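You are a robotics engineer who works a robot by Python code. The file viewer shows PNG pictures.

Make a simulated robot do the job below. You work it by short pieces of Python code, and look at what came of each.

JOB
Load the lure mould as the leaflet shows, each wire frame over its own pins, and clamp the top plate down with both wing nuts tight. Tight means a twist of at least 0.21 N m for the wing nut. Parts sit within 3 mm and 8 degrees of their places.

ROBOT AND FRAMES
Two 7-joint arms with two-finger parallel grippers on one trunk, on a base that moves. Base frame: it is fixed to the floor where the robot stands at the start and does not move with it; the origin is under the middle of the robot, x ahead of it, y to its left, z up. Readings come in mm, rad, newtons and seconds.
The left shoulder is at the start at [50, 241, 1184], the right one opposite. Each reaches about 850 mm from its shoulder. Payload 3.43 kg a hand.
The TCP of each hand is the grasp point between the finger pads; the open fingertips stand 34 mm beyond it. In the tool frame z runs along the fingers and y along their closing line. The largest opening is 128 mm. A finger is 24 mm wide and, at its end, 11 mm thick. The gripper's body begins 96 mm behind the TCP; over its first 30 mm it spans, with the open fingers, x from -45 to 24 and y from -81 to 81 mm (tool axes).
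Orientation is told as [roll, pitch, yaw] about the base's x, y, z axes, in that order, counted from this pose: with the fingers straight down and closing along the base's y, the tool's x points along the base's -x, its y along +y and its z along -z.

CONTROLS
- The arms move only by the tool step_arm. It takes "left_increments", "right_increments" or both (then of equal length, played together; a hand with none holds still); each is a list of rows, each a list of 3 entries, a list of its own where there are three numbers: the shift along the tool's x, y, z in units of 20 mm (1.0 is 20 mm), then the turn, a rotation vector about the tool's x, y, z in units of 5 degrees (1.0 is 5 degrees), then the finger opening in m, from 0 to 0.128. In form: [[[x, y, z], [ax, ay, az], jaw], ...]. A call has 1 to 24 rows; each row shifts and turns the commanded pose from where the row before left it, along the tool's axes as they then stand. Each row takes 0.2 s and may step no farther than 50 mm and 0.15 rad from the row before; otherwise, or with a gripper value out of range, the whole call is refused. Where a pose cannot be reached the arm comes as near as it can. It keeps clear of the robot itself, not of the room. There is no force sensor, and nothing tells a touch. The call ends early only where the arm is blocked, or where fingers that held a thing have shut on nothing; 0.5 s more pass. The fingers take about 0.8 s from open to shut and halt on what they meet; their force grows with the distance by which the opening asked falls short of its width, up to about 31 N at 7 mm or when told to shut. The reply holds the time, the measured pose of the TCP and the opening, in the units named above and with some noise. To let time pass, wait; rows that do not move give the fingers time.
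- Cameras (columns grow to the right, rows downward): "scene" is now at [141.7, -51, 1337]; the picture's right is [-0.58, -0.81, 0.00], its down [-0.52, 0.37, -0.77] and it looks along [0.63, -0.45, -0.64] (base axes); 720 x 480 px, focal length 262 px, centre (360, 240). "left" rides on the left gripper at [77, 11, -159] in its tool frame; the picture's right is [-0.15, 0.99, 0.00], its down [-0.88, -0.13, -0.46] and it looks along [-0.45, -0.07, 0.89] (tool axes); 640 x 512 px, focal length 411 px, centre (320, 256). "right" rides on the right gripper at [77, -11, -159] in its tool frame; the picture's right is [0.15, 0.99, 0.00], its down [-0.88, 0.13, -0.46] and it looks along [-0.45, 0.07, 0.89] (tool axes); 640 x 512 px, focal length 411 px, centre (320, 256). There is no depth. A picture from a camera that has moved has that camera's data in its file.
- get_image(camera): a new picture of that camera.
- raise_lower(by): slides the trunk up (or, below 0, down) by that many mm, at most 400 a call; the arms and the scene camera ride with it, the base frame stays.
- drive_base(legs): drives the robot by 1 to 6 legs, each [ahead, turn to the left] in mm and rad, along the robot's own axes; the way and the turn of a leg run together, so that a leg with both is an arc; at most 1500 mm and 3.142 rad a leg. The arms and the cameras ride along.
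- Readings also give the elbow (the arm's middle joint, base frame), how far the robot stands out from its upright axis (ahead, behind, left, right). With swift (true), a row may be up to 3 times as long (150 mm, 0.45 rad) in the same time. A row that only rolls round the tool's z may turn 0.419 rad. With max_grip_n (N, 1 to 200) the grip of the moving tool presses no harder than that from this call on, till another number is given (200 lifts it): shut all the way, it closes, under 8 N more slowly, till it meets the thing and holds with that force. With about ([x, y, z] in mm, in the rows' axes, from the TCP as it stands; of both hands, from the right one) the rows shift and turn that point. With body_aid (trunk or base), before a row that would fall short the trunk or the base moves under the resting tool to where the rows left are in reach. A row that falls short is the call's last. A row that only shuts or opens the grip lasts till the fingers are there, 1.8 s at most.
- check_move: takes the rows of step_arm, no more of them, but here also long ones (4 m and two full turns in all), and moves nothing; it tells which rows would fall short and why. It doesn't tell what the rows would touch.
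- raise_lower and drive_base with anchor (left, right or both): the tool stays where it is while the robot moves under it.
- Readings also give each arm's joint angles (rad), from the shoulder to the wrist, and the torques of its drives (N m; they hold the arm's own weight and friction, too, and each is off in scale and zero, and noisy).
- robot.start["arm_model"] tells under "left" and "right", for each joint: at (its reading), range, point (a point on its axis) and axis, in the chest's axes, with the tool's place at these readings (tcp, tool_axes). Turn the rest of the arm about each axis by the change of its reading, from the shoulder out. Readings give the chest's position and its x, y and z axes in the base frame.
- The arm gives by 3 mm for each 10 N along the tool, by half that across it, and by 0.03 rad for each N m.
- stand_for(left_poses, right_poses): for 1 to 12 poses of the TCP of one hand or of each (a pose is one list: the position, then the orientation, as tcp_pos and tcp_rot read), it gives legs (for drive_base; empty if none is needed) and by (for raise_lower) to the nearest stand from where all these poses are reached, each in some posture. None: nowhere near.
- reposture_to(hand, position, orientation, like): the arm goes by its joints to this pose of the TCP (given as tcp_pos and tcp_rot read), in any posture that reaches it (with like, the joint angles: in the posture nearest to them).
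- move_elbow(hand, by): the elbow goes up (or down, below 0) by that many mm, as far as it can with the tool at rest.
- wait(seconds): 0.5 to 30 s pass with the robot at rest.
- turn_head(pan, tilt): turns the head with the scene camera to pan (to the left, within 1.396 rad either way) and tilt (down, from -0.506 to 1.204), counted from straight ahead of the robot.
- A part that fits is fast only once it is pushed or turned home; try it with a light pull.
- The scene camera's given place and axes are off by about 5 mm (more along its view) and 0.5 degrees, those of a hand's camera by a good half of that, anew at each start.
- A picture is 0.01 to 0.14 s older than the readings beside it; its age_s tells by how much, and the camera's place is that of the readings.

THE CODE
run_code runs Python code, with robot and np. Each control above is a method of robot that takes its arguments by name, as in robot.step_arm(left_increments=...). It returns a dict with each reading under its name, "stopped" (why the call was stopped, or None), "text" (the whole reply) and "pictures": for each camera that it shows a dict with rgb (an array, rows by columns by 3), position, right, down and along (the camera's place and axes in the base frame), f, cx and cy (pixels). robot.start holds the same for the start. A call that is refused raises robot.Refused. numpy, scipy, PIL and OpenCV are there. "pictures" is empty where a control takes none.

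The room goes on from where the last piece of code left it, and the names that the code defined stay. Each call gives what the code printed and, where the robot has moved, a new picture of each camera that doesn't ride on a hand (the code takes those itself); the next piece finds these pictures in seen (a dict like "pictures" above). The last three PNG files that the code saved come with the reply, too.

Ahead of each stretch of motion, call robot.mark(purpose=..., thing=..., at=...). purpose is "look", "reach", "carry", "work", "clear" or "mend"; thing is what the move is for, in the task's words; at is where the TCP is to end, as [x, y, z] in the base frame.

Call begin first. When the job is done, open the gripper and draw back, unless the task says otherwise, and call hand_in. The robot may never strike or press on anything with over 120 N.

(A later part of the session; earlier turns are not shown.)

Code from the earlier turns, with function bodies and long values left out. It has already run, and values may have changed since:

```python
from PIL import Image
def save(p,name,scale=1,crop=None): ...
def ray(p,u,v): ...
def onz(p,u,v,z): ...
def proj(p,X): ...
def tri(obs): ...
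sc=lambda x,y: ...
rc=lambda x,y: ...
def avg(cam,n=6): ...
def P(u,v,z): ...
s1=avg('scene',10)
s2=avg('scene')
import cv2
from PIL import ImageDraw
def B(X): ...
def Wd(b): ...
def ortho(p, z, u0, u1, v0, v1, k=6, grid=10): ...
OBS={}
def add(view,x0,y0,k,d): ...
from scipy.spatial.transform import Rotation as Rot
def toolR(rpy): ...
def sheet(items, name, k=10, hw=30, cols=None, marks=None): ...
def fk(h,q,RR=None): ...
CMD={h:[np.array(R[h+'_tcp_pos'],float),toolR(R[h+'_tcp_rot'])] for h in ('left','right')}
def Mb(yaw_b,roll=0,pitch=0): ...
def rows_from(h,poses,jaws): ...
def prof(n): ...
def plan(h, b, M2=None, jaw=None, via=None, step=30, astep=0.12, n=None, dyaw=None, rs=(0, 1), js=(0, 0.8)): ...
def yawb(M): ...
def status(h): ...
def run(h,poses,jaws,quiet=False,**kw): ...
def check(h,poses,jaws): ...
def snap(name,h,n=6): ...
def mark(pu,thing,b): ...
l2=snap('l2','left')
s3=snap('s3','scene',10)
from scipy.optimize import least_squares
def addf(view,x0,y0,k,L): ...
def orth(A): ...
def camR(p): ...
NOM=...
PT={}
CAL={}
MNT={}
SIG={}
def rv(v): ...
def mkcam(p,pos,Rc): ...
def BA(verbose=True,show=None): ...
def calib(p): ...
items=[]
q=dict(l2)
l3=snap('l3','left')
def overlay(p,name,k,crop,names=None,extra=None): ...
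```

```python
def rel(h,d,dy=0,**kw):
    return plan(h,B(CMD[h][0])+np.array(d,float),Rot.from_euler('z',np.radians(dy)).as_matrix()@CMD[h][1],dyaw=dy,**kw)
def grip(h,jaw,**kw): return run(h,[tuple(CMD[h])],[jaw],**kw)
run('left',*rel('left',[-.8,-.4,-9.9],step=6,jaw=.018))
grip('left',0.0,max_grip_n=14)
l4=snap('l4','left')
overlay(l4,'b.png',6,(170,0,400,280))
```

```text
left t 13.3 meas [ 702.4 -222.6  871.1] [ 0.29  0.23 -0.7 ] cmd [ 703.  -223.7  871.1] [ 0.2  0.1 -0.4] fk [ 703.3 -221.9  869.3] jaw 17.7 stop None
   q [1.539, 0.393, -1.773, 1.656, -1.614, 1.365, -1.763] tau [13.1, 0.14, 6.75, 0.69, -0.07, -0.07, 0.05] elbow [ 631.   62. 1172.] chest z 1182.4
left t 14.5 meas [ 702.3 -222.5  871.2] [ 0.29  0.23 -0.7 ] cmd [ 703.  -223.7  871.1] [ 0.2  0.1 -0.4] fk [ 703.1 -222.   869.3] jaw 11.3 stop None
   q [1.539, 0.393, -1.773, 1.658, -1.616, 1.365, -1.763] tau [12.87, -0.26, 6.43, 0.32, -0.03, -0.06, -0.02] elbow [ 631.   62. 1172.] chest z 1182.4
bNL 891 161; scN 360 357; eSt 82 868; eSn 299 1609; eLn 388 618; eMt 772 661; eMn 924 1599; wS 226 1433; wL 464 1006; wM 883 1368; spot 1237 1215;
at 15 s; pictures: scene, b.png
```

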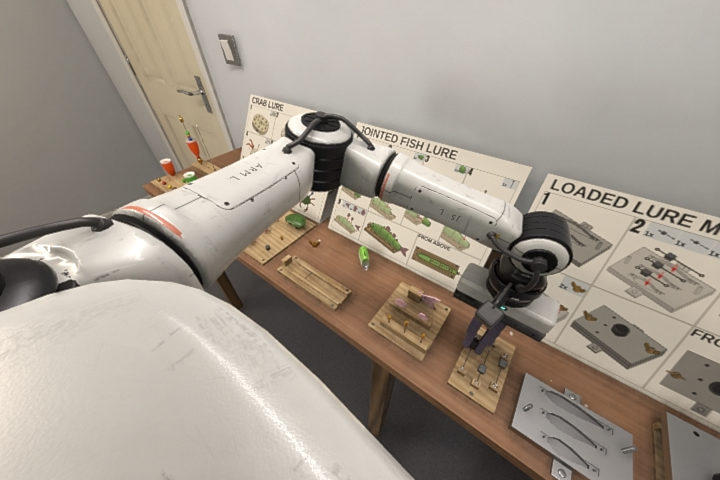

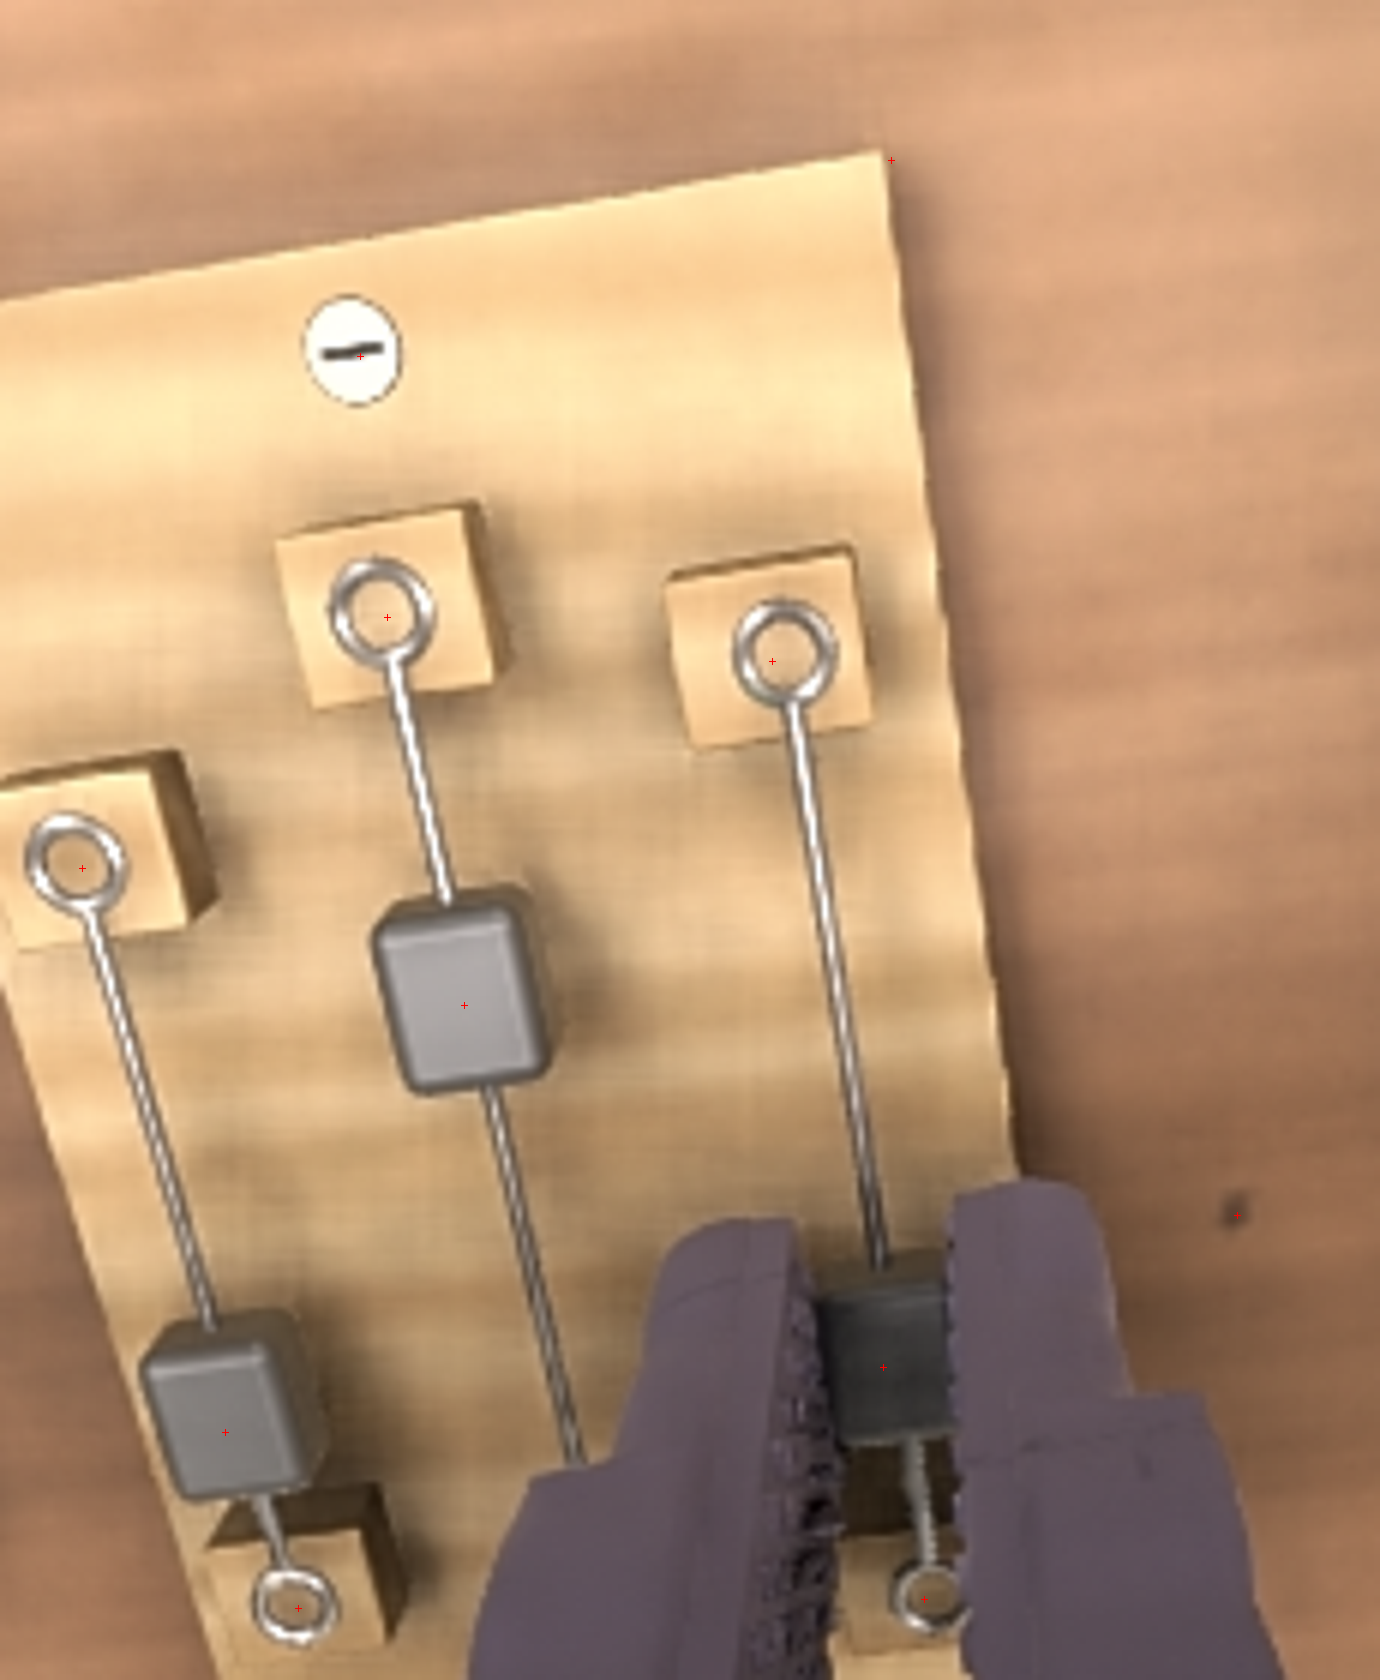

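```python
def pnp(p,obs,sig=.3,quiet=False):
    # obs: list of (X,(u,v)); refines the tool pose
    c=p['cam'];q0=calib(p)
    def cam(d):
        M=rv(d[3:]*1e-3)@q0['M'];T=q0['T']+d[:3];q=mkcam(p,T+M@MNT[c][0],M@MNT[c][1]);q['T']=T;q['M']=M;q['calibd']=1;return q
    Xs=np.array([o[0] for o in obs]);uv=np.array([o[1] for o in obs])
    s=least_squares(lambda d:np.r_[((proj(cam(d),Xs)-uv)/sig).ravel(),d[:3]/1.5,d[3:]/1.5],np.zeros(6),loss='soft_l1',f_scale=2)
    q=cam(s.x)
    if not quiet: print('pnp',B(q['T']).round(2),yawb(q['M']).round(2),'res',(proj(q,Xs)-uv).round(1).tolist())
    return q
def ob(x0,y0,k,d): return [(PT[n],(x0+x/k,y0+y/k)) for n,(x,y) in d.items()]
def intool(q,X): return q['M'].T@(X-q['T'])
q=pnp(l4,ob(170,0,6,dict(bNL=(883,150),scN=(353,351),eSt=(77,863),eSn=(295,1605),eLn=(382,612),spot=(1234,1211))))
HT=intool(q,onz(q,170+785/6,653/6,840.1));HN=intool(q,onz(q,170+935/6,1597/6,840.1))
print(HT,HN,np.linalg.norm(HT-HN))
def place_pose(hn,ht,pn,pt_,z):
    # level wire from nose to tail over the pins
    a=(ht-hn)/np.linalg.norm(ht-hn);b=(pt_-pn);b[2]=0;b/=np.linalg.norm(b)
    M=Rot.align_vectors([b,[0,0,-1]],[a,[0,0,1]],weights=[1000,1])[0].as_matrix()
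    mid=(pn+pt_)/2;mid[2]=z
    return mid-M@(hn+ht)/2,M
T,M=place_pose(HN,HT,PT['pMn'],PT['pMt'],845.)
print(B(T),yawb(M))
b=B(T)
mark('carry','medium wire frame',b-[0,0,8])
pl=plan('left',b,M,via=[[703,-224,935],[690,-260,935],[b[0],b[1]+15,935],[b[0],b[1],935]],step=25,rs=(.08,.85),astep=.135)
for X,Mi in pl[0]: print(B(X).round(0),yawb(Mi)[2].round(0),B(X+Mi@HT).round(0),B(X+Mi@HN).round(0))
```

```text
pnp [ 703.25 -221.97  870.84] [ 0.25  0.24 -0.75] res [[0.3, 0.5], [0.0, -0.1], [-0.2, 0.0], [-0.1, 0.0], [-0.1, -0.1], [0.0, -0.2]]
[54.27  -0.162 30.965] [-24.387   0.048  30.638] 78.65747187781972
[ 661.67  -374.894  875.739] [-0.001  0.238 89.505]
[ 703. -224.  873.] -0.0 [ 649. -223.  843.] [ 727. -224.  843.]
[ 703. -224.  879.] -0.0 [ 649. -224.  848.] [ 727. -224.  848.]
[ 703. -225.  887.] -0.0 [ 648. -225.  856.] [ 727. -225.  856.]
[ 702. -228.  897.] 4.0 [ 648. -232.  867.] [ 726. -226.  867.]
[ 699. -235.  909.] 11.0 [ 646. -245.  878.] [ 723. -230.  879.]
[ 696. -245.  918.] 19.0 [ 645. -263.  887.] [ 719. -237.  888.]
[ 692. -258.  924.] 26.0 [ 643. -282.  893.] [ 714. -247.  894.]
[ 688. -271.  928.] 34.0 [ 643. -302.  897.] [ 708. -258.  897.]
[ 684. -285.  930.] 41.0 [ 643. -321.  899.] [ 702. -269.  899.]
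[ 680. -299.  931.] 49.0 [ 644. -340.  900.] [ 696. -281.  900.]
[ 676. -313.  931.] 56.0 [ 646. -358.  900.] [ 690. -293.  900.]
[ 673. -327.  930.] 64.0 [ 649. -376.  899.] [ 683. -305.  899.]
[ 669. -341.  928.] 71.0 [ 651. -393.  897.] [ 677. -318.  897.]
[ 666. -354.  923.] 79.0 [ 655. -408.  892.] [ 670. -331.  892.]
[ 663. -366.  915.] 86.0 [ 660. -420.  884.] [ 665. -342.  884.]
[ 662. -372.  902.] 90.0 [ 662. -427.  872.] [ 662. -348.  872.]
[ 662. -374.  891.] 90.0 [ 661. -429.  861.] [ 662. -350.  861.]
[ 662. -375.  883.] 90.0 [ 661. -429.  853.] [ 662. -351.  853.]
[ 662. -375.  878.] 90.0 [ 661. -429.  847.] [ 662. -351.  847.]
[ 662. -375.  876.] 90.0 [ 661. -429.  845.] [ 662. -351.  845.]
at 15 s; pictures: none, as the robot has not moved
```

```python
b=B(T)-[0,0,1.5]
run('left',*plan('left',b,M,via=[[703,-224,925],[690,-260,925],[b[0],b[1]+15,925],[b[0],b[1],925]],step=25,rs=(.08,.85),astep=.135))
l5=snap('l5','left')
c=calib(l5)
overlay(l5,'a.png',4,(150,0,490,350),extra={'HT':c['T']+c['M']@HT,'HN':c['T']+c['M']@HN})
sheet([(l5,proj(c,c['T']+c['M']@HT)),(l5,proj(c,c['T']+c['M']@HN))],'b.png',k=14,hw=24)
```

```text
left t 18.9 meas [ 662.4 -374.3  874.2] [-0.17  0.29 89.19] cmd [ 661.7 -374.9  874.2] [-0.    0.24 89.5 ] fk [ 661.9 -373.5  874.5] jaw 11.3 stop None
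   q [1.527, -0.065, -1.761, 1.342, -1.573, 1.372, -0.052] tau [12.85, -0.24, 5.92, -0.21, -0.11, -0.2, 0.02] elbow [ 628.  -81. 1167.] chest z 1185.2
mNL 1088 1218; mFL 409 1299; mFR 92 137; pSn 960 954; pSt 919 442; pMn 709 1035; pMt 611 425; pLn 462 1113; pLt 294 409; stL 849 1287; stR 404 214; tabNL 1221 741; tabNR 1219 557; crumb 209 1008; mNLb 1066 1164; bNR 1055 1329; HT 603 435; HN 703 1065; 
0 x0,y0 (whole sheet) 277 85 k 14
1 x0,y0 (whole sheet) 254 242 k 14
at 19 s; pictures: scene, a.png, b.png
```

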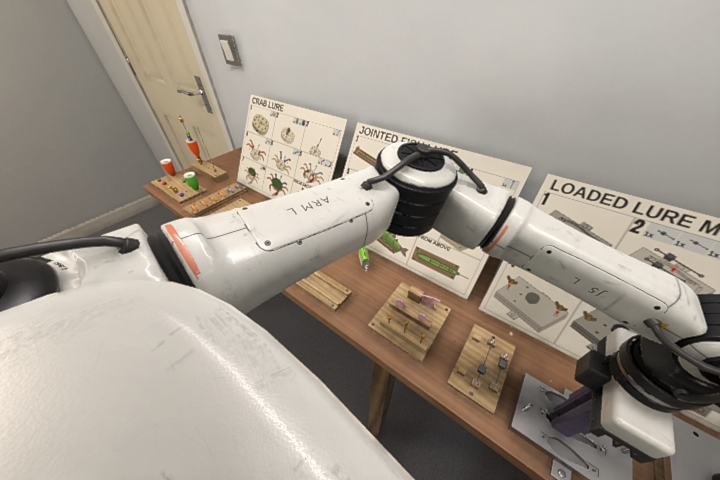

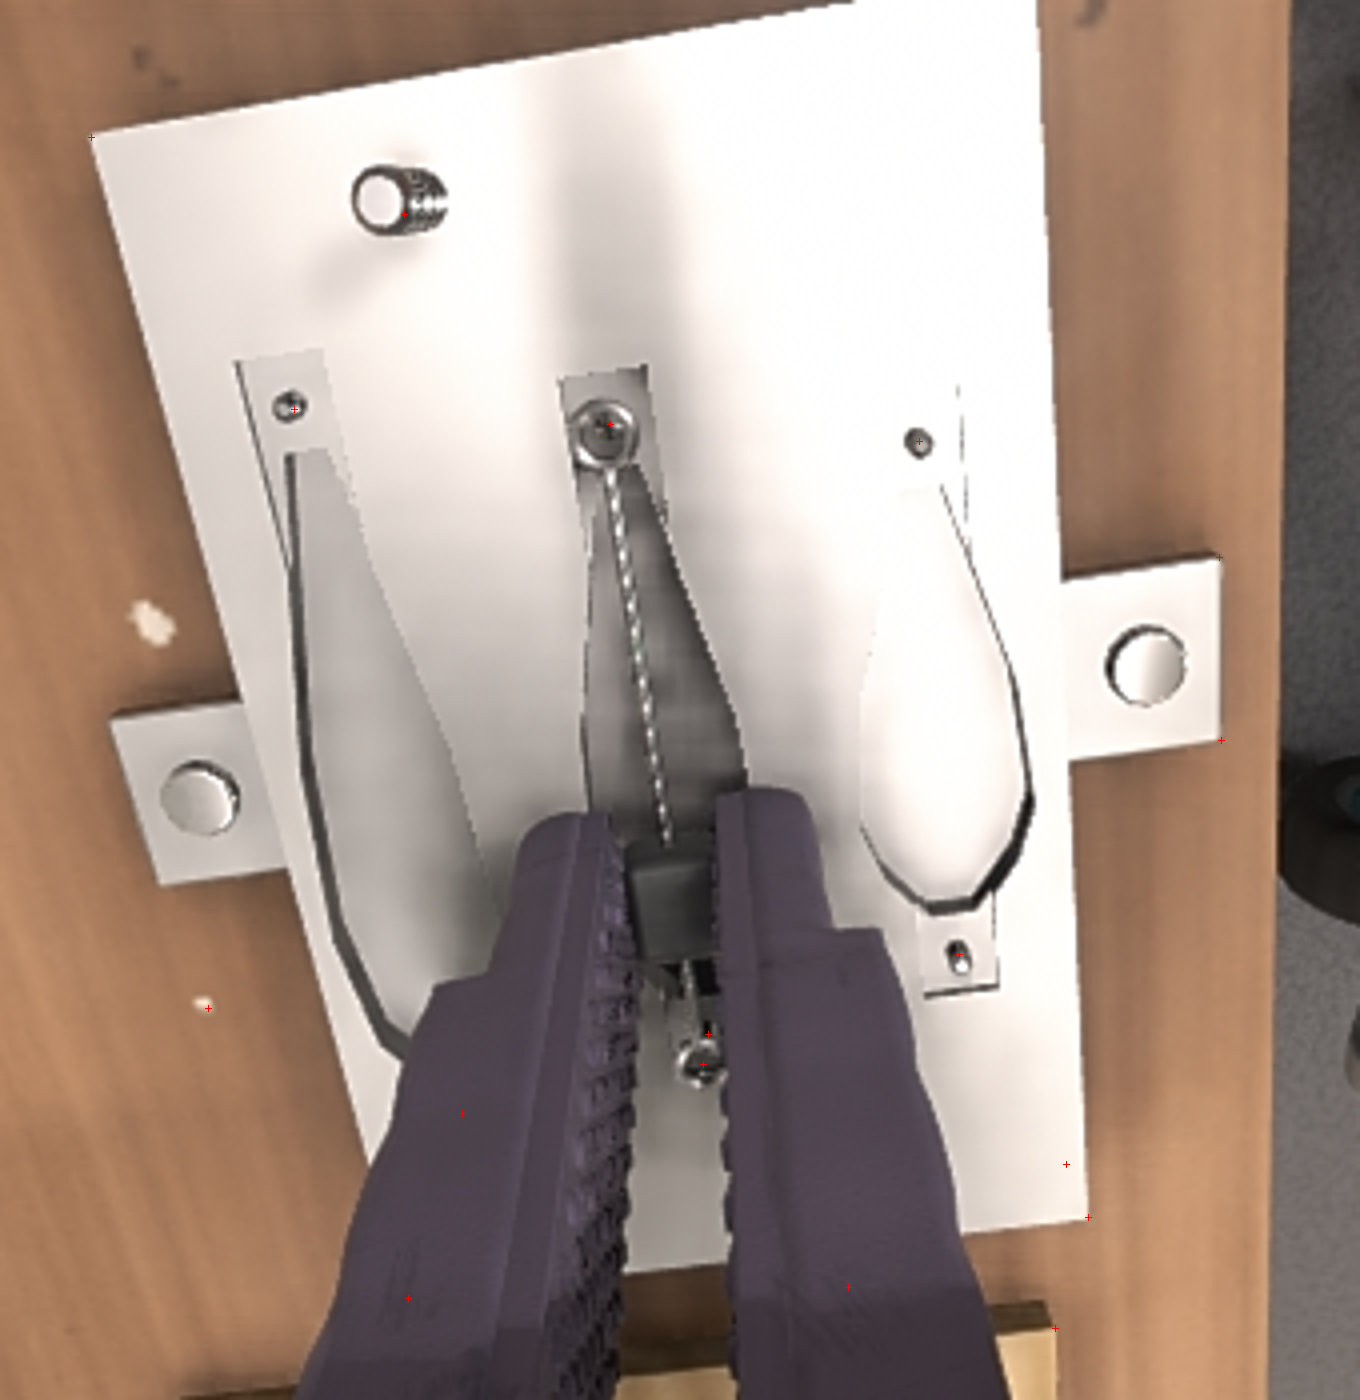

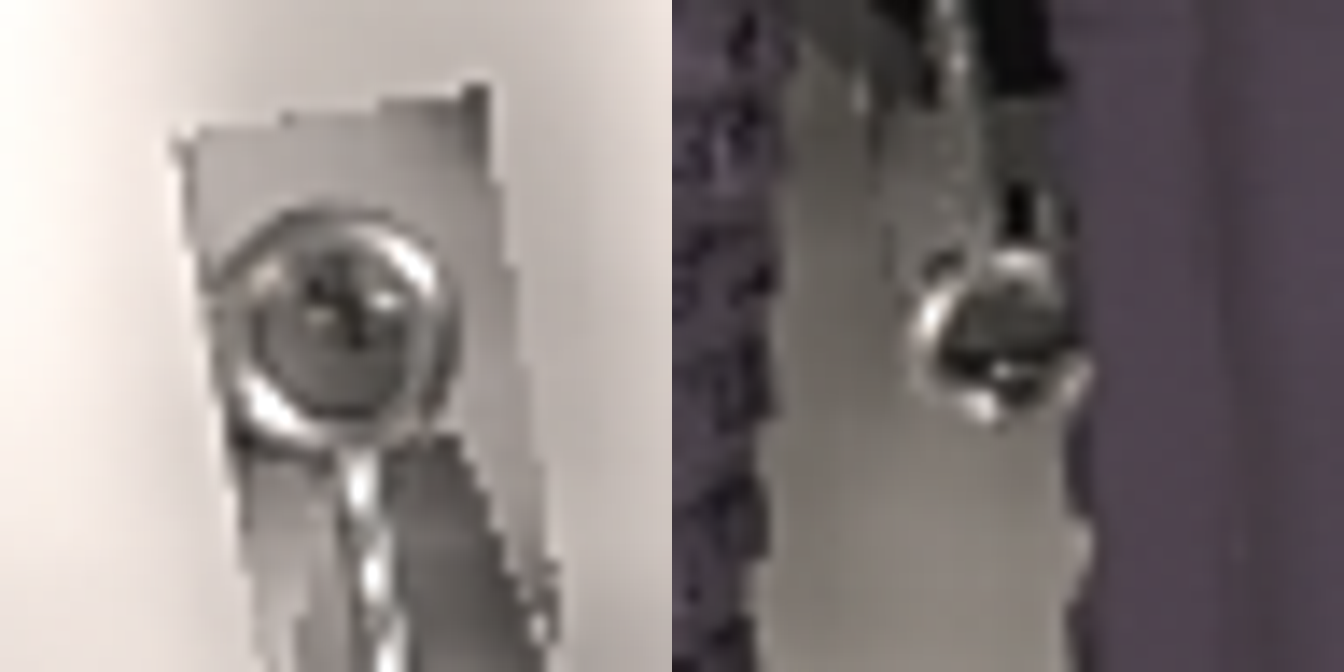

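```python
add('l5',150,0,4,dict(mNL=(1088,1217),mFR=(90,134),pSn=(958,957),pSt=(918,442),pLt=(290,406),stR=(378,200),tabNL=(1219,738),tabNR=(1220,557),crumb=(204,1004),bNR=(1056,1329)))
add('l5',277,85,14,dict(pMt=(353,294)))
OBS['stR'].pop('s2');OBS['stL'].pop('s2');OBS['stR'].pop('l1')
addf('l4',170,0,6,[(-1,1,792,1218),(1,1,953,1195)])
BA()
def ferr(q,pn,pt_):
    a=B(q['T']+q['M']@HN);b=B(q['T']+q['M']@HT)
    print('nose',a.round(2),'need',(B(PT[pn])-a).round(2),'tail',b.round(2),'need',(B(PT[pt_])-b).round(2))
q=pnp(l4,ob(170,0,6,dict(bNL=(883,150),scN=(353,351),eSt=(77,863),eSn=(295,1605),eLn=(382,612),spot=(1234,1211))))
zw=PT['eSt'][2]
HT=intool(q,onz(q,170+785/6,653/6,zw));HN=intool(q,onz(q,170+935/6,1597/6,zw));print(HT,HN)
ferr(CAL['l5'],'pMn','pMt')
c=CAL['l5'];print((proj(c,c['T']+c['M']@HT)-[277,85])*14,(proj(c,c['T']+c['M']@HN)-[254,242])*14,(proj(c,PT['pMn'])-[254,242])*14)
```

```text
cost 160.7071636830204 265
{'left': array([ 0.758, -1.09 ,  1.058, -0.39 , -0.537, -5.73 ]), 'right': array([-0.522, -0.31 ,  0.765,  0.81 ,  4.231,  1.506]), 'scene': array([-3.198, -0.305,  6.138,  7.435, -7.888,  3.408])} fg [11.567  0.863 31.101 -0.108] sd [0.299 0.775 1.331 1.632 1.367 1.103 0.363 0.8   1.34  1.821 1.45  1.232] [0.073 0.104 1.459 0.342]
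l2 [ 691.41 -231.83  945.85] [-0.2  -0.16 -0.11]
l3 [ 704.   -222.75  881.11] [ 0.24  0.21 -0.48]
l4 [ 702.65 -222.25  870.96] [ 0.25  0.25 -0.66]
l5 [ 662.36 -374.26  874.  ] [-0.14  0.3  89.31]
mNL [ 613.1  -314.2   837.07] 
mFL [ 711.41 -314.97  837.09] 
mFR [ 710.25 -465.57  837.06] 
pSn [ 627.9  -357.64  837.23] 
pSt [ 627.41 -421.82  837.19] 
pMn [ 661.93 -351.    837.2 ] 
pMt [ 661.49 -429.01  837.2 ] 
pLn [ 697.08 -344.21  837.17] 
pLt [ 696.42 -436.28  837.16] 
stL [ 648.09 -326.04  862.88] {'l1': array([-0.1,  0.9])}
stR [ 677.48 -454.35  862.88] 
tabNL [ 590.96 -377.73  825.71] 
tabNR [ 590.86 -401.04  825.73] 
crumb [ 733.45 -358.71  821.22] 
mNLb [ 613.28 -313.92  822.45] 
bNR [ 617.49 -289.1   829.29] 
bNL [ 618.29 -209.17  829.3 ] 
bFL [ 757.99 -210.53  829.3 ] 
bFR [ 757.2  -290.49  829.29] 
scN [ 624.71 -249.46  829.38] 
scF [ 750.91 -250.6   829.39] 
eSt [ 655.45 -276.75  840.36] 
eSn [ 719.73 -277.34  840.35] 
eLn [ 641.63 -249.59  840.36] 
eLt [ 733.67 -250.4   840.35] 
eMt [ 648.84 -222.7   840.34] 
eMn [ 727.22 -223.35  840.36] 
wS [ 700.48 -277.21  845.16] 
wL [ 669.02 -249.67  845.16] 
wM [ 703.09 -223.08  845.16] 
spot [ 703.02 -191.59  822.44] 
mNR [ 611.96 -464.82  837.08] 
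mNRb [ 612.33 -464.48  822.44] 
pnp [ 703.3  -222.07  870.91] [ 0.25  0.24 -0.74] res [[0.3, 0.4], [0.0, -0.1], [-0.1, 0.0], [-0.1, 0.0], [-0.1, -0.1], [0.0, -0.2]]
[54.225 -0.119 30.781] [-24.425   0.083  30.454]
nose [ 662.65 -350.    843.41] need [-0.72 -1.   -6.22] tail [ 661.9  -428.64  843.5 ] need [-0.41 -0.37 -6.3 ]
[333.667 333.667] [1005.667  338.333] [1019.523  235.613]
at 19 s; pictures: none, as the robot has not moved
```

```python
def gray(p): return p['rgb'].astype(np.float32).mean(2)
def match(ref,q,X,hw=9,sr=5):
    c=proj(q,X);x0,y0=int(round(c[0])),int(round(c[1]))
    H,W=q['rgb'].shape[:2]
    if not(hw+sr<x0<W-hw-sr-1 and hw+sr<y0<H-hw-sr-1): return None,0
    xs,ys=np.meshgrid(np.arange(x0-hw,x0+hw+1)+.5,np.arange(y0-hw,y0+hw+1)+.5)
    d=q['along']+((xs-q['cx'])/q['f'])[...,None]*q['right']+((ys-q['cy'])/q['f'])[...,None]*q['down']
    Xs=q['position']+d*((X[2]-q['position'][2])/d[...,2])[...,None]
    m=proj(ref,Xs.reshape(-1,3)).reshape(xs.shape+(2,)).astype(np.float32)-.5
    t=cv2.remap(gray(ref),m[...,0],m[...,1],cv2.INTER_CUBIC)
    g=gray(q)[y0-hw-sr:y0+hw+sr+1,x0-hw-sr:x0+hw+sr+1]
    k=8;up=lambda a:cv2.resize(a,None,fx=k,fy=k,interpolation=cv2.INTER_CUBIC)
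    r=cv2.matchTemplate(up(g),up(t),cv2.TM_CCOEFF_NORMED);_,sc_,_,loc=cv2.minMaxLoc(r)
    return c+np.array(loc)/k-sr,sc_
def track(p,refs,thr=.85):
    # refs: list of (calibrated view, names)
    q=calib(p)
    for it in range(2):
        obs=[];used=[]
        for ref,ns in refs:
            for n in ns:
                X=PT[n] if isinstance(n,str) else n
                uv,s=match(ref,q,X,sr=6 if it==0 else 3)
                if s>thr: obs.append((X,uv));used.append((n if isinstance(n,str) else '*',round(s,2)))
        q=pnp(p,obs,quiet=it==0)
    print(used);return q
c=CAL['l5']
EX5=[onz(c,150+x/4,y/4,z) for x,y,z in [(153,623,823),(110,719,825.7),(160,885,825.7),(236,362,837),(998,989,837)]]
REF5=[(c,['mNL','mFR','pSn','pSt','pLt','stR','tabNL','tabNR','crumb','bNR']+EX5)]
def eyesheet(q,name='b.png'): sheet([(q,proj(q,q['T']+q['M']@HT)),(q,proj(q,q['T']+q['M']@HN))],name,k=12,hw=24)
run('left',*rel('left',[-.55,-.55,-2.8],dy=.15,n=2))
q=track(snap('l6','left'),REF5);ferr(q,'pMn','pMt');eyesheet(q)
```

```text
left t 19.5 meas [ 661.5 -375.8  872.4] [-0.06  0.29 89.48] cmd [ 661.1 -375.4  871.4] [-0.    0.24 89.65] fk [ 661.9 -374.2  872.3] jaw 11.3 stop None
   q [1.524, -0.07, -1.765, 1.335, -1.574, 1.37, -0.054] tau [12.79, -0.65, 6.19, 0.0, -0.03, -0.07, 0.01] elbow [ 627.  -79. 1166.] chest z 1185.2
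pnp [ 662.24 -374.91  872.17] [-0.11  0.29 89.35] res [[0.1, -0.1], [0.0, -0.1], [0.0, 0.1], [0.0, -0.1], [0.0, -0.0], [0.0, -0.0], [-0.3, 0.1], [-0.1, 0.2], [-0.1, -0.0], [-0.0, -0.1], [-0.1, -0.0], [0.1, -0.0], [0.0, -0.0], [0.0, -0.0], [0.3, 0.1]]
[('mNL', 1.0), ('mFR', 1.0), ('pSn', 0.93), ('pSt', 0.96), ('pLt', 0.94), ('stR', 0.98), ('tabNL', 1.0), ('tabNR', 1.0), ('crumb', 1.0), ('bNR', 0.99), ('*', 1.0), ('*', 0.99), ('*', 1.0), ('*', 0.97), ('*', 0.96)]
nose [ 662.49 -350.64  841.6 ] need [-0.57 -0.35 -4.4 ] tail [ 661.8  -429.29  841.67] need [-0.31  0.28 -4.46]
0 x0,y0 (whole sheet) 277 85 k 12
1 x0,y0 (whole sheet) 254 242 k 12
at 20 s; pictures: scene, b.png
```

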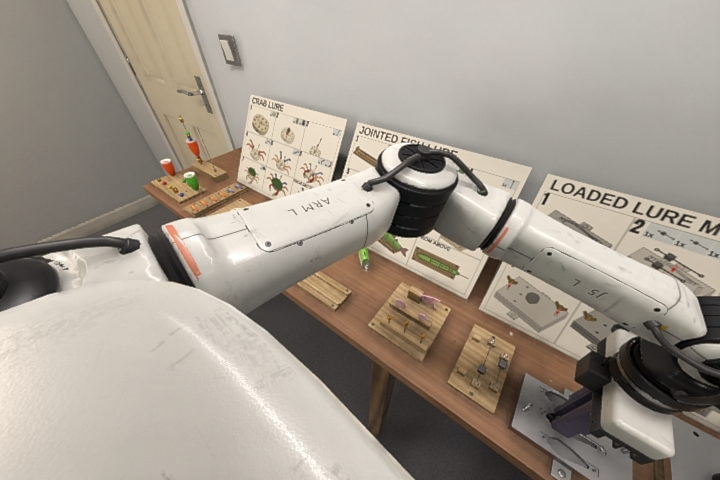

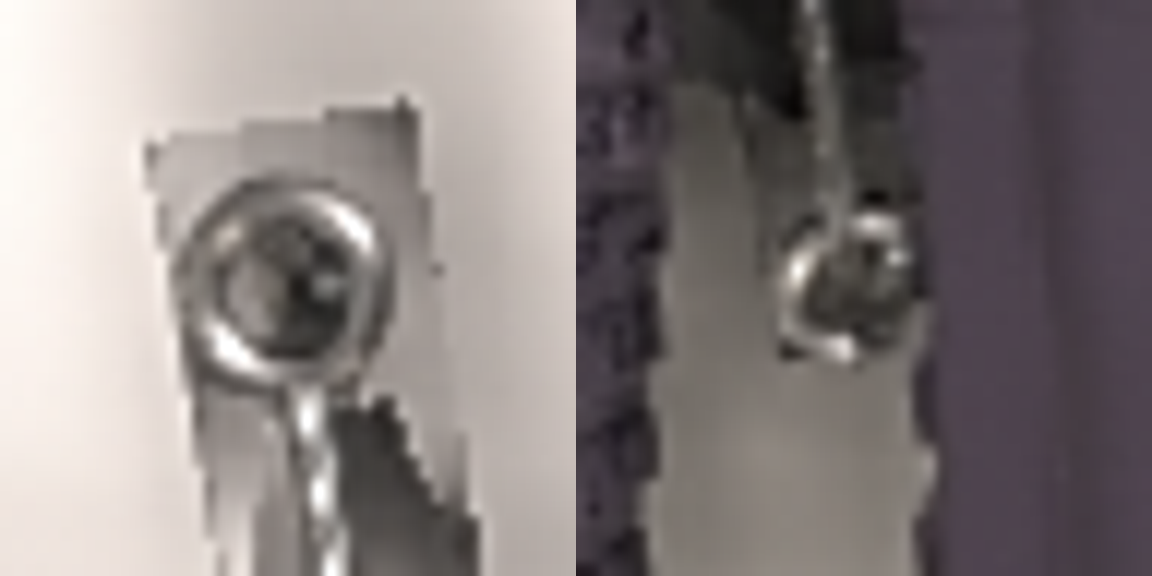

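```python
run('left',*rel('left',[-.6,0,-4.1],n=3,via=[B(CMD['left'][0])+[-.6,0,-1]]))
q=track(snap('l7','left'),REF5);ferr(q,'pMn','pMt');eyesheet(q)
r7=snap('r7','right');save(r7,'a.png',8,(480,180,610,290))
```

```text
left t 20.3 meas [ 660.8 -374.7  870.1] [-0.17  0.29 89.48] cmd [ 660.5 -375.4  867.3] [-0.    0.24 89.65] fk [ 661.1 -372.9  870.1] jaw 11.3 stop None
   q [1.52, -0.066, -1.768, 1.342, -1.58, 1.365, -0.049] tau [11.08, -2.03, 5.01, 0.37, 0.22, -0.38, 0.03] elbow [ 631.  -78. 1165.] chest z 1185.3
pnp [ 661.15 -374.19  869.41] [-0.17  0.34 89.35] res [[0.0, 0.1], [-0.0, -0.1], [0.0, 0.1], [-0.0, -0.1], [-0.0, 0.1], [0.1, -0.0], [0.0, 0.1], [-0.0, 0.0], [-0.1, -0.0], [-0.2, -0.1], [-0.1, 0.1], [0.1, 0.1], [0.1, -0.3], [-0.0, -0.0], [0.0, 0.1]]
[('mNL', 1.0), ('mFR', 1.0), ('pSn', 0.85), ('pSt', 0.94), ('pLt', 0.94), ('stR', 0.98), ('tabNL', 0.99), ('tabNR', 0.99), ('crumb', 1.0), ('bNR', 0.99), ('*', 1.0), ('*', 1.0), ('*', 0.99), ('*', 0.97), ('*', 0.93)]
nose [ 661.44 -349.95  838.81] need [ 0.49 -1.04 -1.61] tail [ 660.75 -428.6   838.95] need [ 0.74 -0.41 -1.74]
0 x0,y0 (whole sheet) 277 85 k 12
1 x0,y0 (whole sheet) 254 242 k 12
at 20 s; pictures: scene, b.png, a.png
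```

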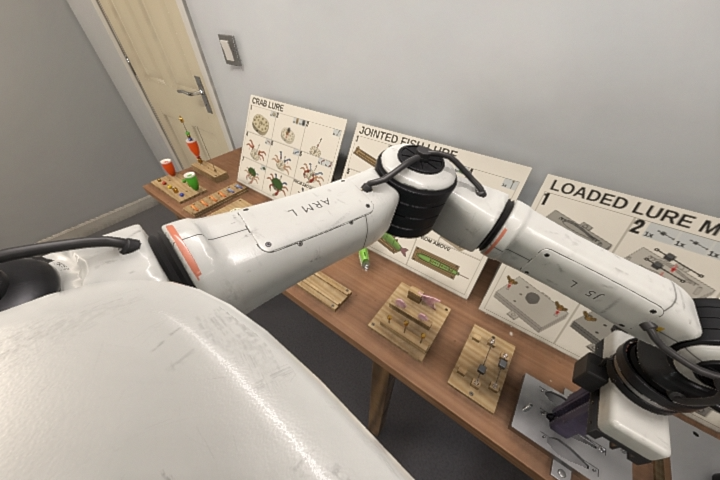

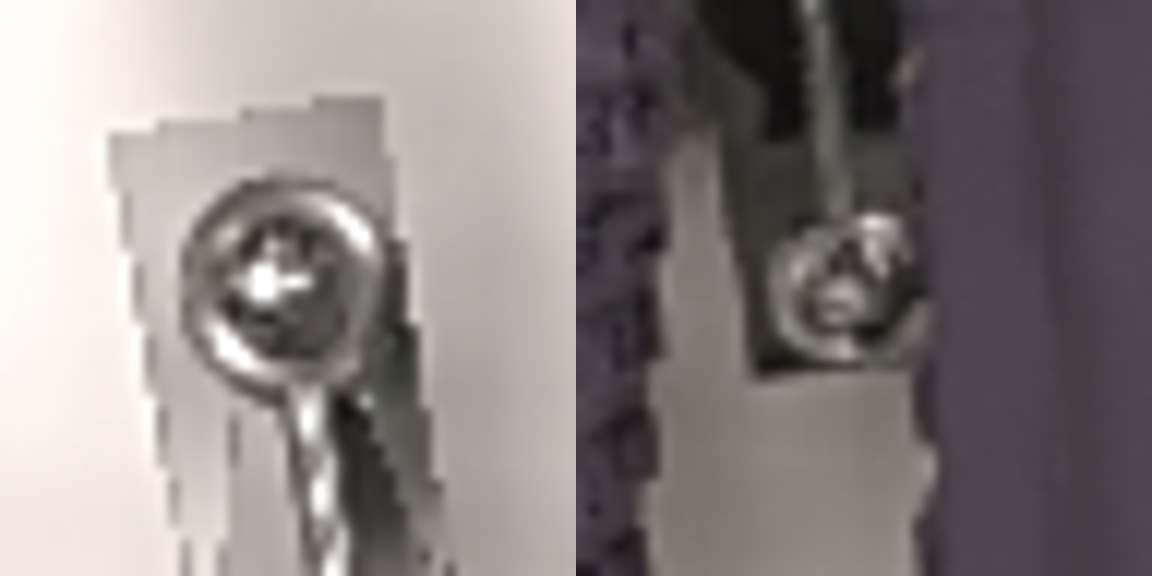

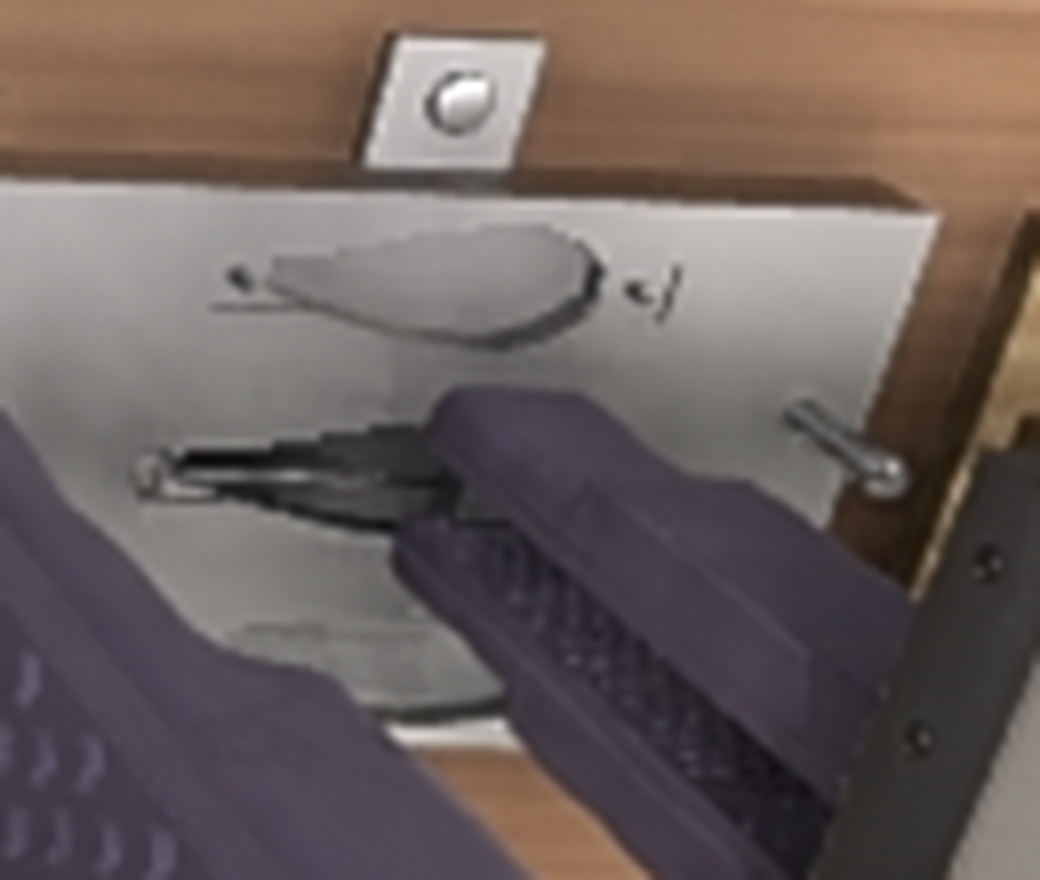

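```python
run('left',*rel('left',[.5,-.5,1.0],n=1))
q=track(snap('l8','left'),REF5);ferr(q,'pMn','pMt');eyesheet(q)
```

```text
left t 20.7 meas [ 660.8 -374.8  870.1] [-0.17  0.17 89.48] cmd [ 661.  -375.9  868.3] [-0.    0.24 89.65] fk [ 660.7 -373.2  870. ] jaw 11.0 stop None
   q [1.52, -0.068, -1.768, 1.34, -1.578, 1.367, -0.049] tau [12.06, -1.19, 5.83, 0.44, 0.28, -0.2, 0.0] elbow [ 629.  -76. 1168.] chest z 1185.2
pnp [ 661.13 -374.29  869.37] [-0.2   0.2  89.36] res [[0.1, -0.0], [-0.0, -0.1], [-0.0, 0.1], [0.1, -0.1], [-0.0, 0.0], [0.1, -0.1], [-0.0, 0.1], [-0.3, 0.1], [-0.1, 0.0], [-0.1, -0.0], [-0.1, 0.1], [0.0, 0.0], [0.3, -0.1], [-0.0, -0.1], [0.1, -0.0]]
[('mNL', 1.0), ('mFR', 1.0), ('pSn', 0.86), ('pSt', 0.95), ('pLt', 0.94), ('stR', 0.98), ('tabNL', 0.99), ('tabNR', 0.99), ('crumb', 1.0), ('bNR', 0.98), ('*', 1.0), ('*', 1.0), ('*', 0.99), ('*', 0.97), ('*', 0.93)]
nose [ 661.42 -349.97  838.83] need [ 0.51 -1.03 -1.63] tail [ 660.75 -428.62  838.78] need [ 0.74 -0.39 -1.58]
0 x0,y0 (whole sheet) 277 85 k 12
1 x0,y0 (whole sheet) 254 242 k 12
at 21 s; pictures: scene, b.png
```

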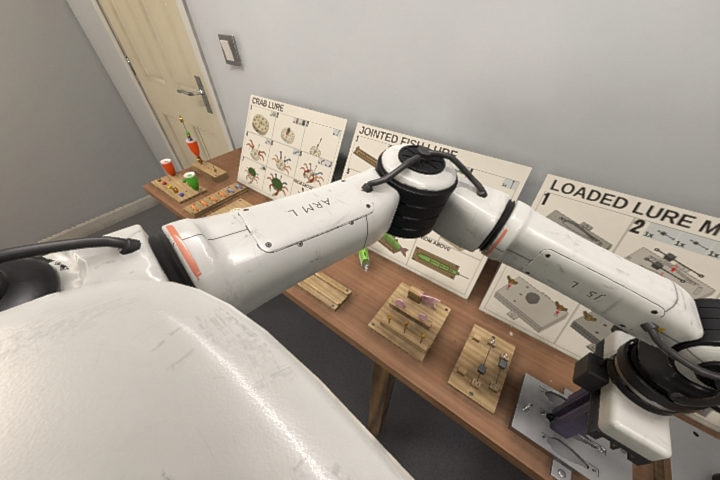

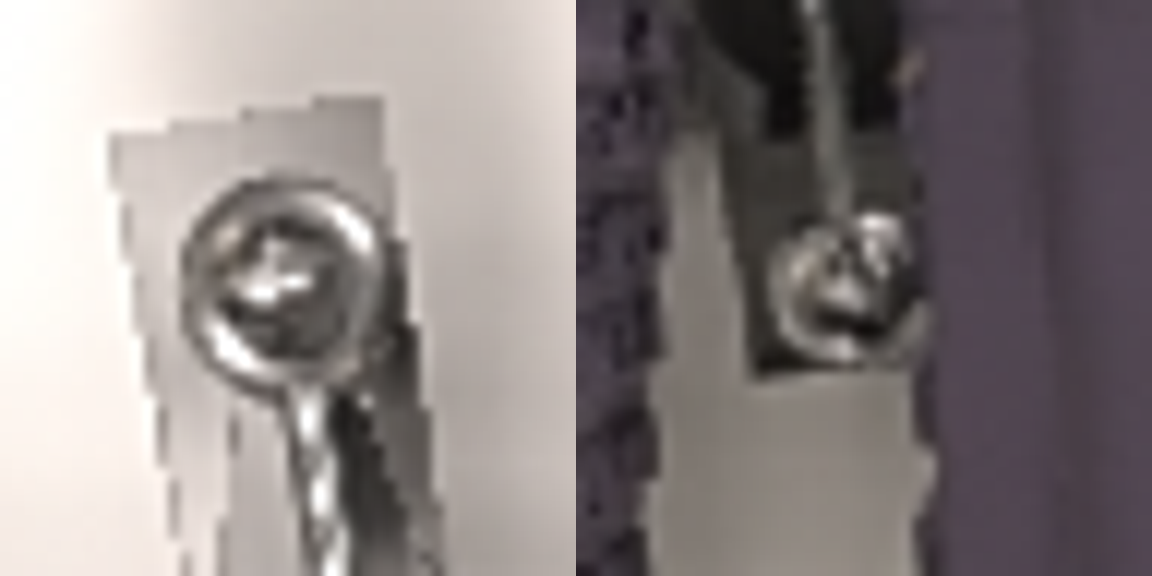

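```python
mark('clear','medium wire frame',[661,-375,910])
grip('left',0.02)
q=track(snap('l9','left'),REF5);eyesheet(q)
save(q,'a.png',5,(230,60,430,310))
```

```text
left t 21.4 meas [ 661.6 -375.5  869.8] [-0.11  0.17 89.42] cmd [ 661.  -375.9  868.3] [-0.    0.24 89.65] fk [ 661.2 -373.9  870.1] jaw 20.2 stop None
   q [1.52, -0.073, -1.768, 1.333, -1.578, 1.37, -0.052] tau [11.53, -0.68, 5.74, 0.69, 0.25, -0.48, 0.02] elbow [ 627.  -82. 1164.] chest z 1185.2
pnp [ 661.88 -374.87  869.36] [-0.21  0.07 89.36] res [[0.0, 0.1], [0.0, -0.1], [0.0, -0.1], [0.0, 0.0], [0.1, -0.1], [-0.2, -0.0], [-0.1, 0.1], [-0.1, 0.0], [0.0, 0.1], [0.1, 0.1], [0.0, 0.0], [0.0, -0.1], [0.0, 0.1]]
[('mNL', 1.0), ('mFR', 1.0), ('pSt', 0.95), ('pLt', 0.95), ('stR', 0.98), ('tabNL', 1.0), ('tabNR', 1.0), ('crumb', 1.0), ('*', 1.0), ('*', 0.99), ('*', 0.99), ('*', 0.95), ('*', 0.86)]
0 x0,y0 (whole sheet) 277 85 k 12
1 x0,y0 (whole sheet) 254 242 k 12
at 21 s; pictures: scene, b.png, a.png
```

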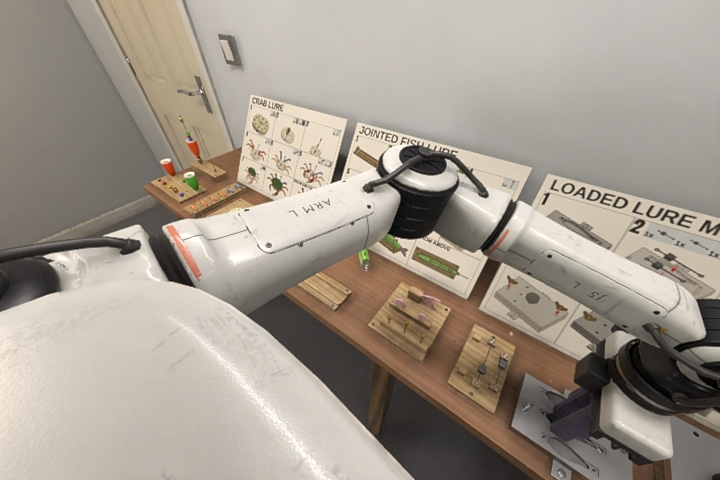

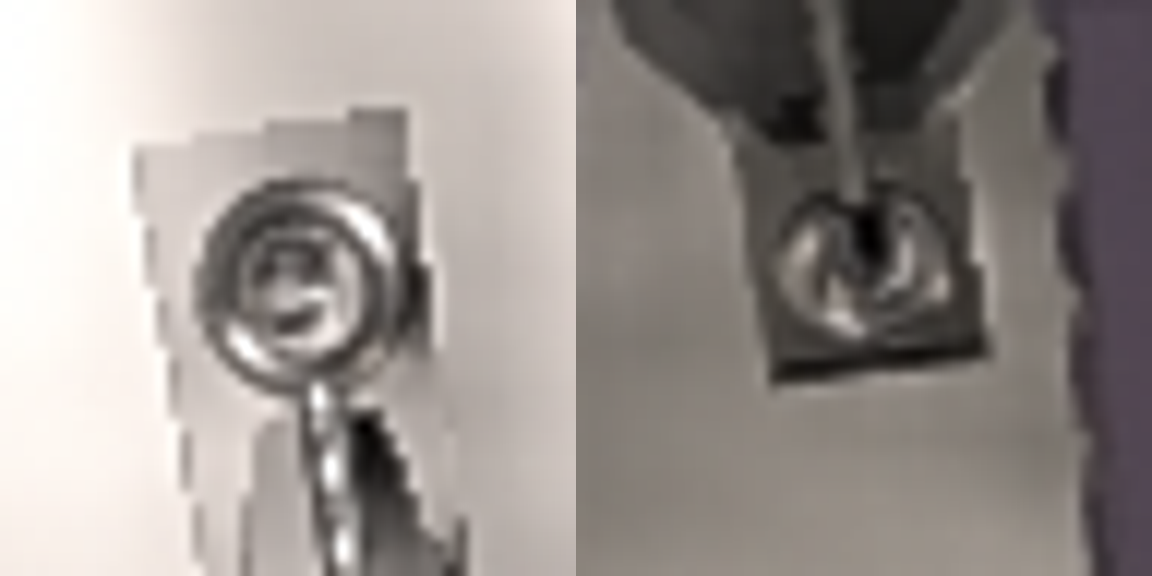

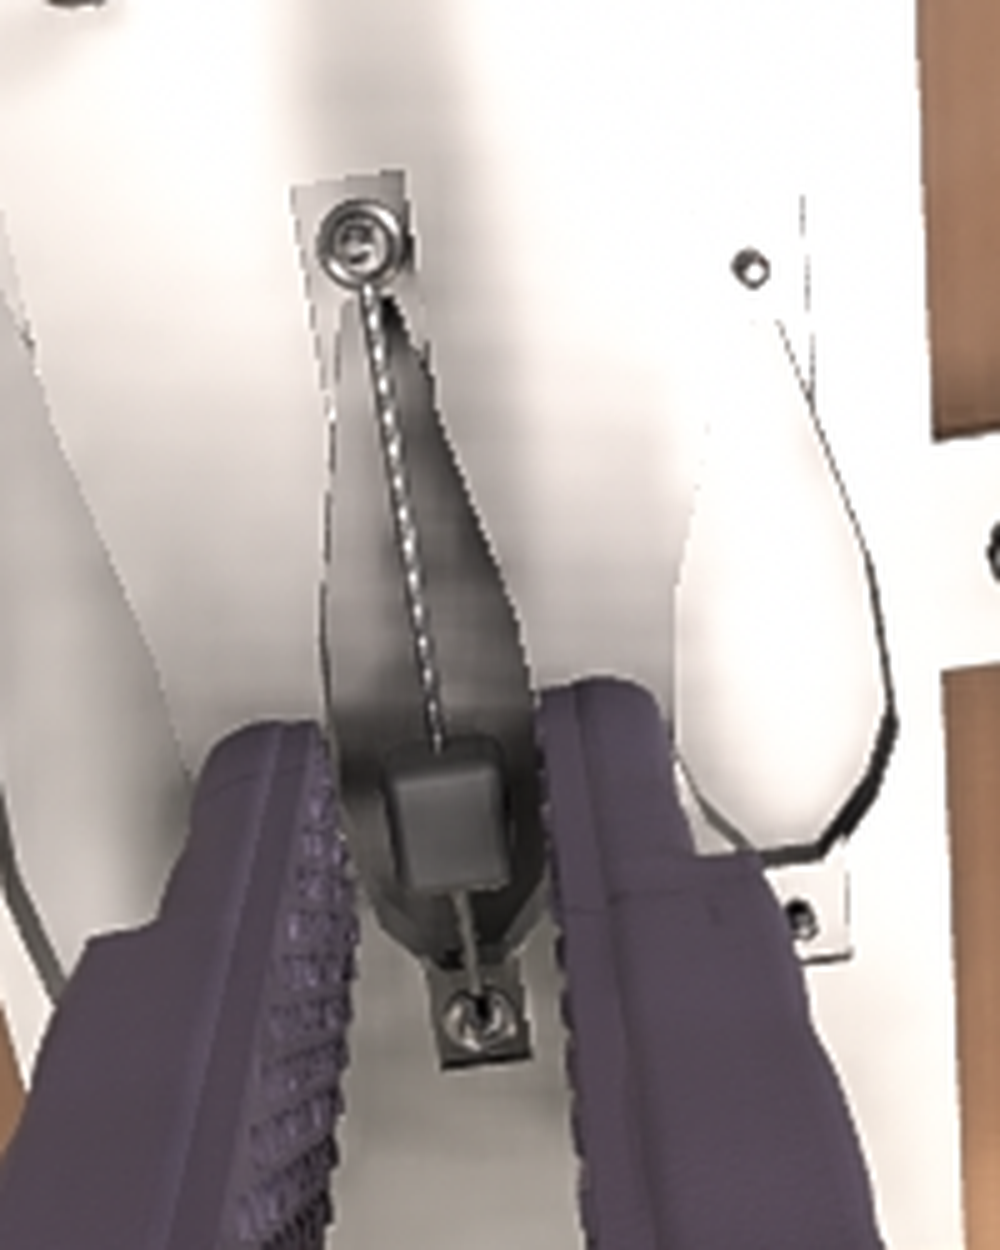

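```python
b=np.array([699.8,-278.2,872.2])
mark('reach','short wire frame',b)
c0=B(CMD['left'][0])
run('left',*plan('left',b,Mb(-0.3,0,0),via=[[c0[0],c0[1],925],[c0[0]+3,c0[1]+5,925],[b[0],b[1]-5,925],[b[0],b[1],925]],step=25,rs=(.12,.85),astep=.14))
REF3=[(CAL['l3'],['mNL','stL','bNR','bNL','scN','eLn','spot','pSn']),(CAL['l2'],['tabNL','bFL'])]
q=track(snap('l10','left'),REF3)
overlay(q,'a.png',3,(0,0,480,320))
```

```text
left t 25.7 meas [ 700.3 -277.3  873.8] [-0.11  0.06 -0.59] cmd [ 699.8 -278.2  872.2] [ 0.   0.  -0.3] fk [ 698.7 -277.5  874.4] jaw 20.4 stop None
   q [1.524, 0.229, -1.747, 1.534, -1.609, 1.381, -1.723] tau [12.72, -0.75, 6.23, -0.16, -0.02, -0.11, -0.05] elbow [ 638.   11. 1165.] chest z 1185.2
pnp [ 699.26 -277.63  873.8 ] [-0.06  0.08 -0.63] res [[0.1, 0.0], [0.1, -0.2], [0.1, 0.1], [-0.2, -0.0], [-0.1, 0.1]]
[('mNL', 0.99), ('bNR', 0.98), ('bNL', 0.96), ('scN', 0.96), ('bFL', 0.98)]
mNL 605 126; mFL 758 749; pSn 349 288; pMn 468 506; pMt 13 574; pLn 574 699; pLt 73 767; stL 543 429; tabNL 156 32; tabNR 4 60; crumb 580 842; mNLb 632 128; bNR 794 130; bNL 1348 39; bFL 1349 873; bFR 938 921; scN 1070 139; scF 1138 868; eSt 918 396; eSn 977 771; eLn 1088 269; eLt 1138 819; eMt 1277 291; eMn 1290 767; wS 961 681; wL 1109 465; wM 1294 649;
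at 26 s; pictures: scene, a.png
```

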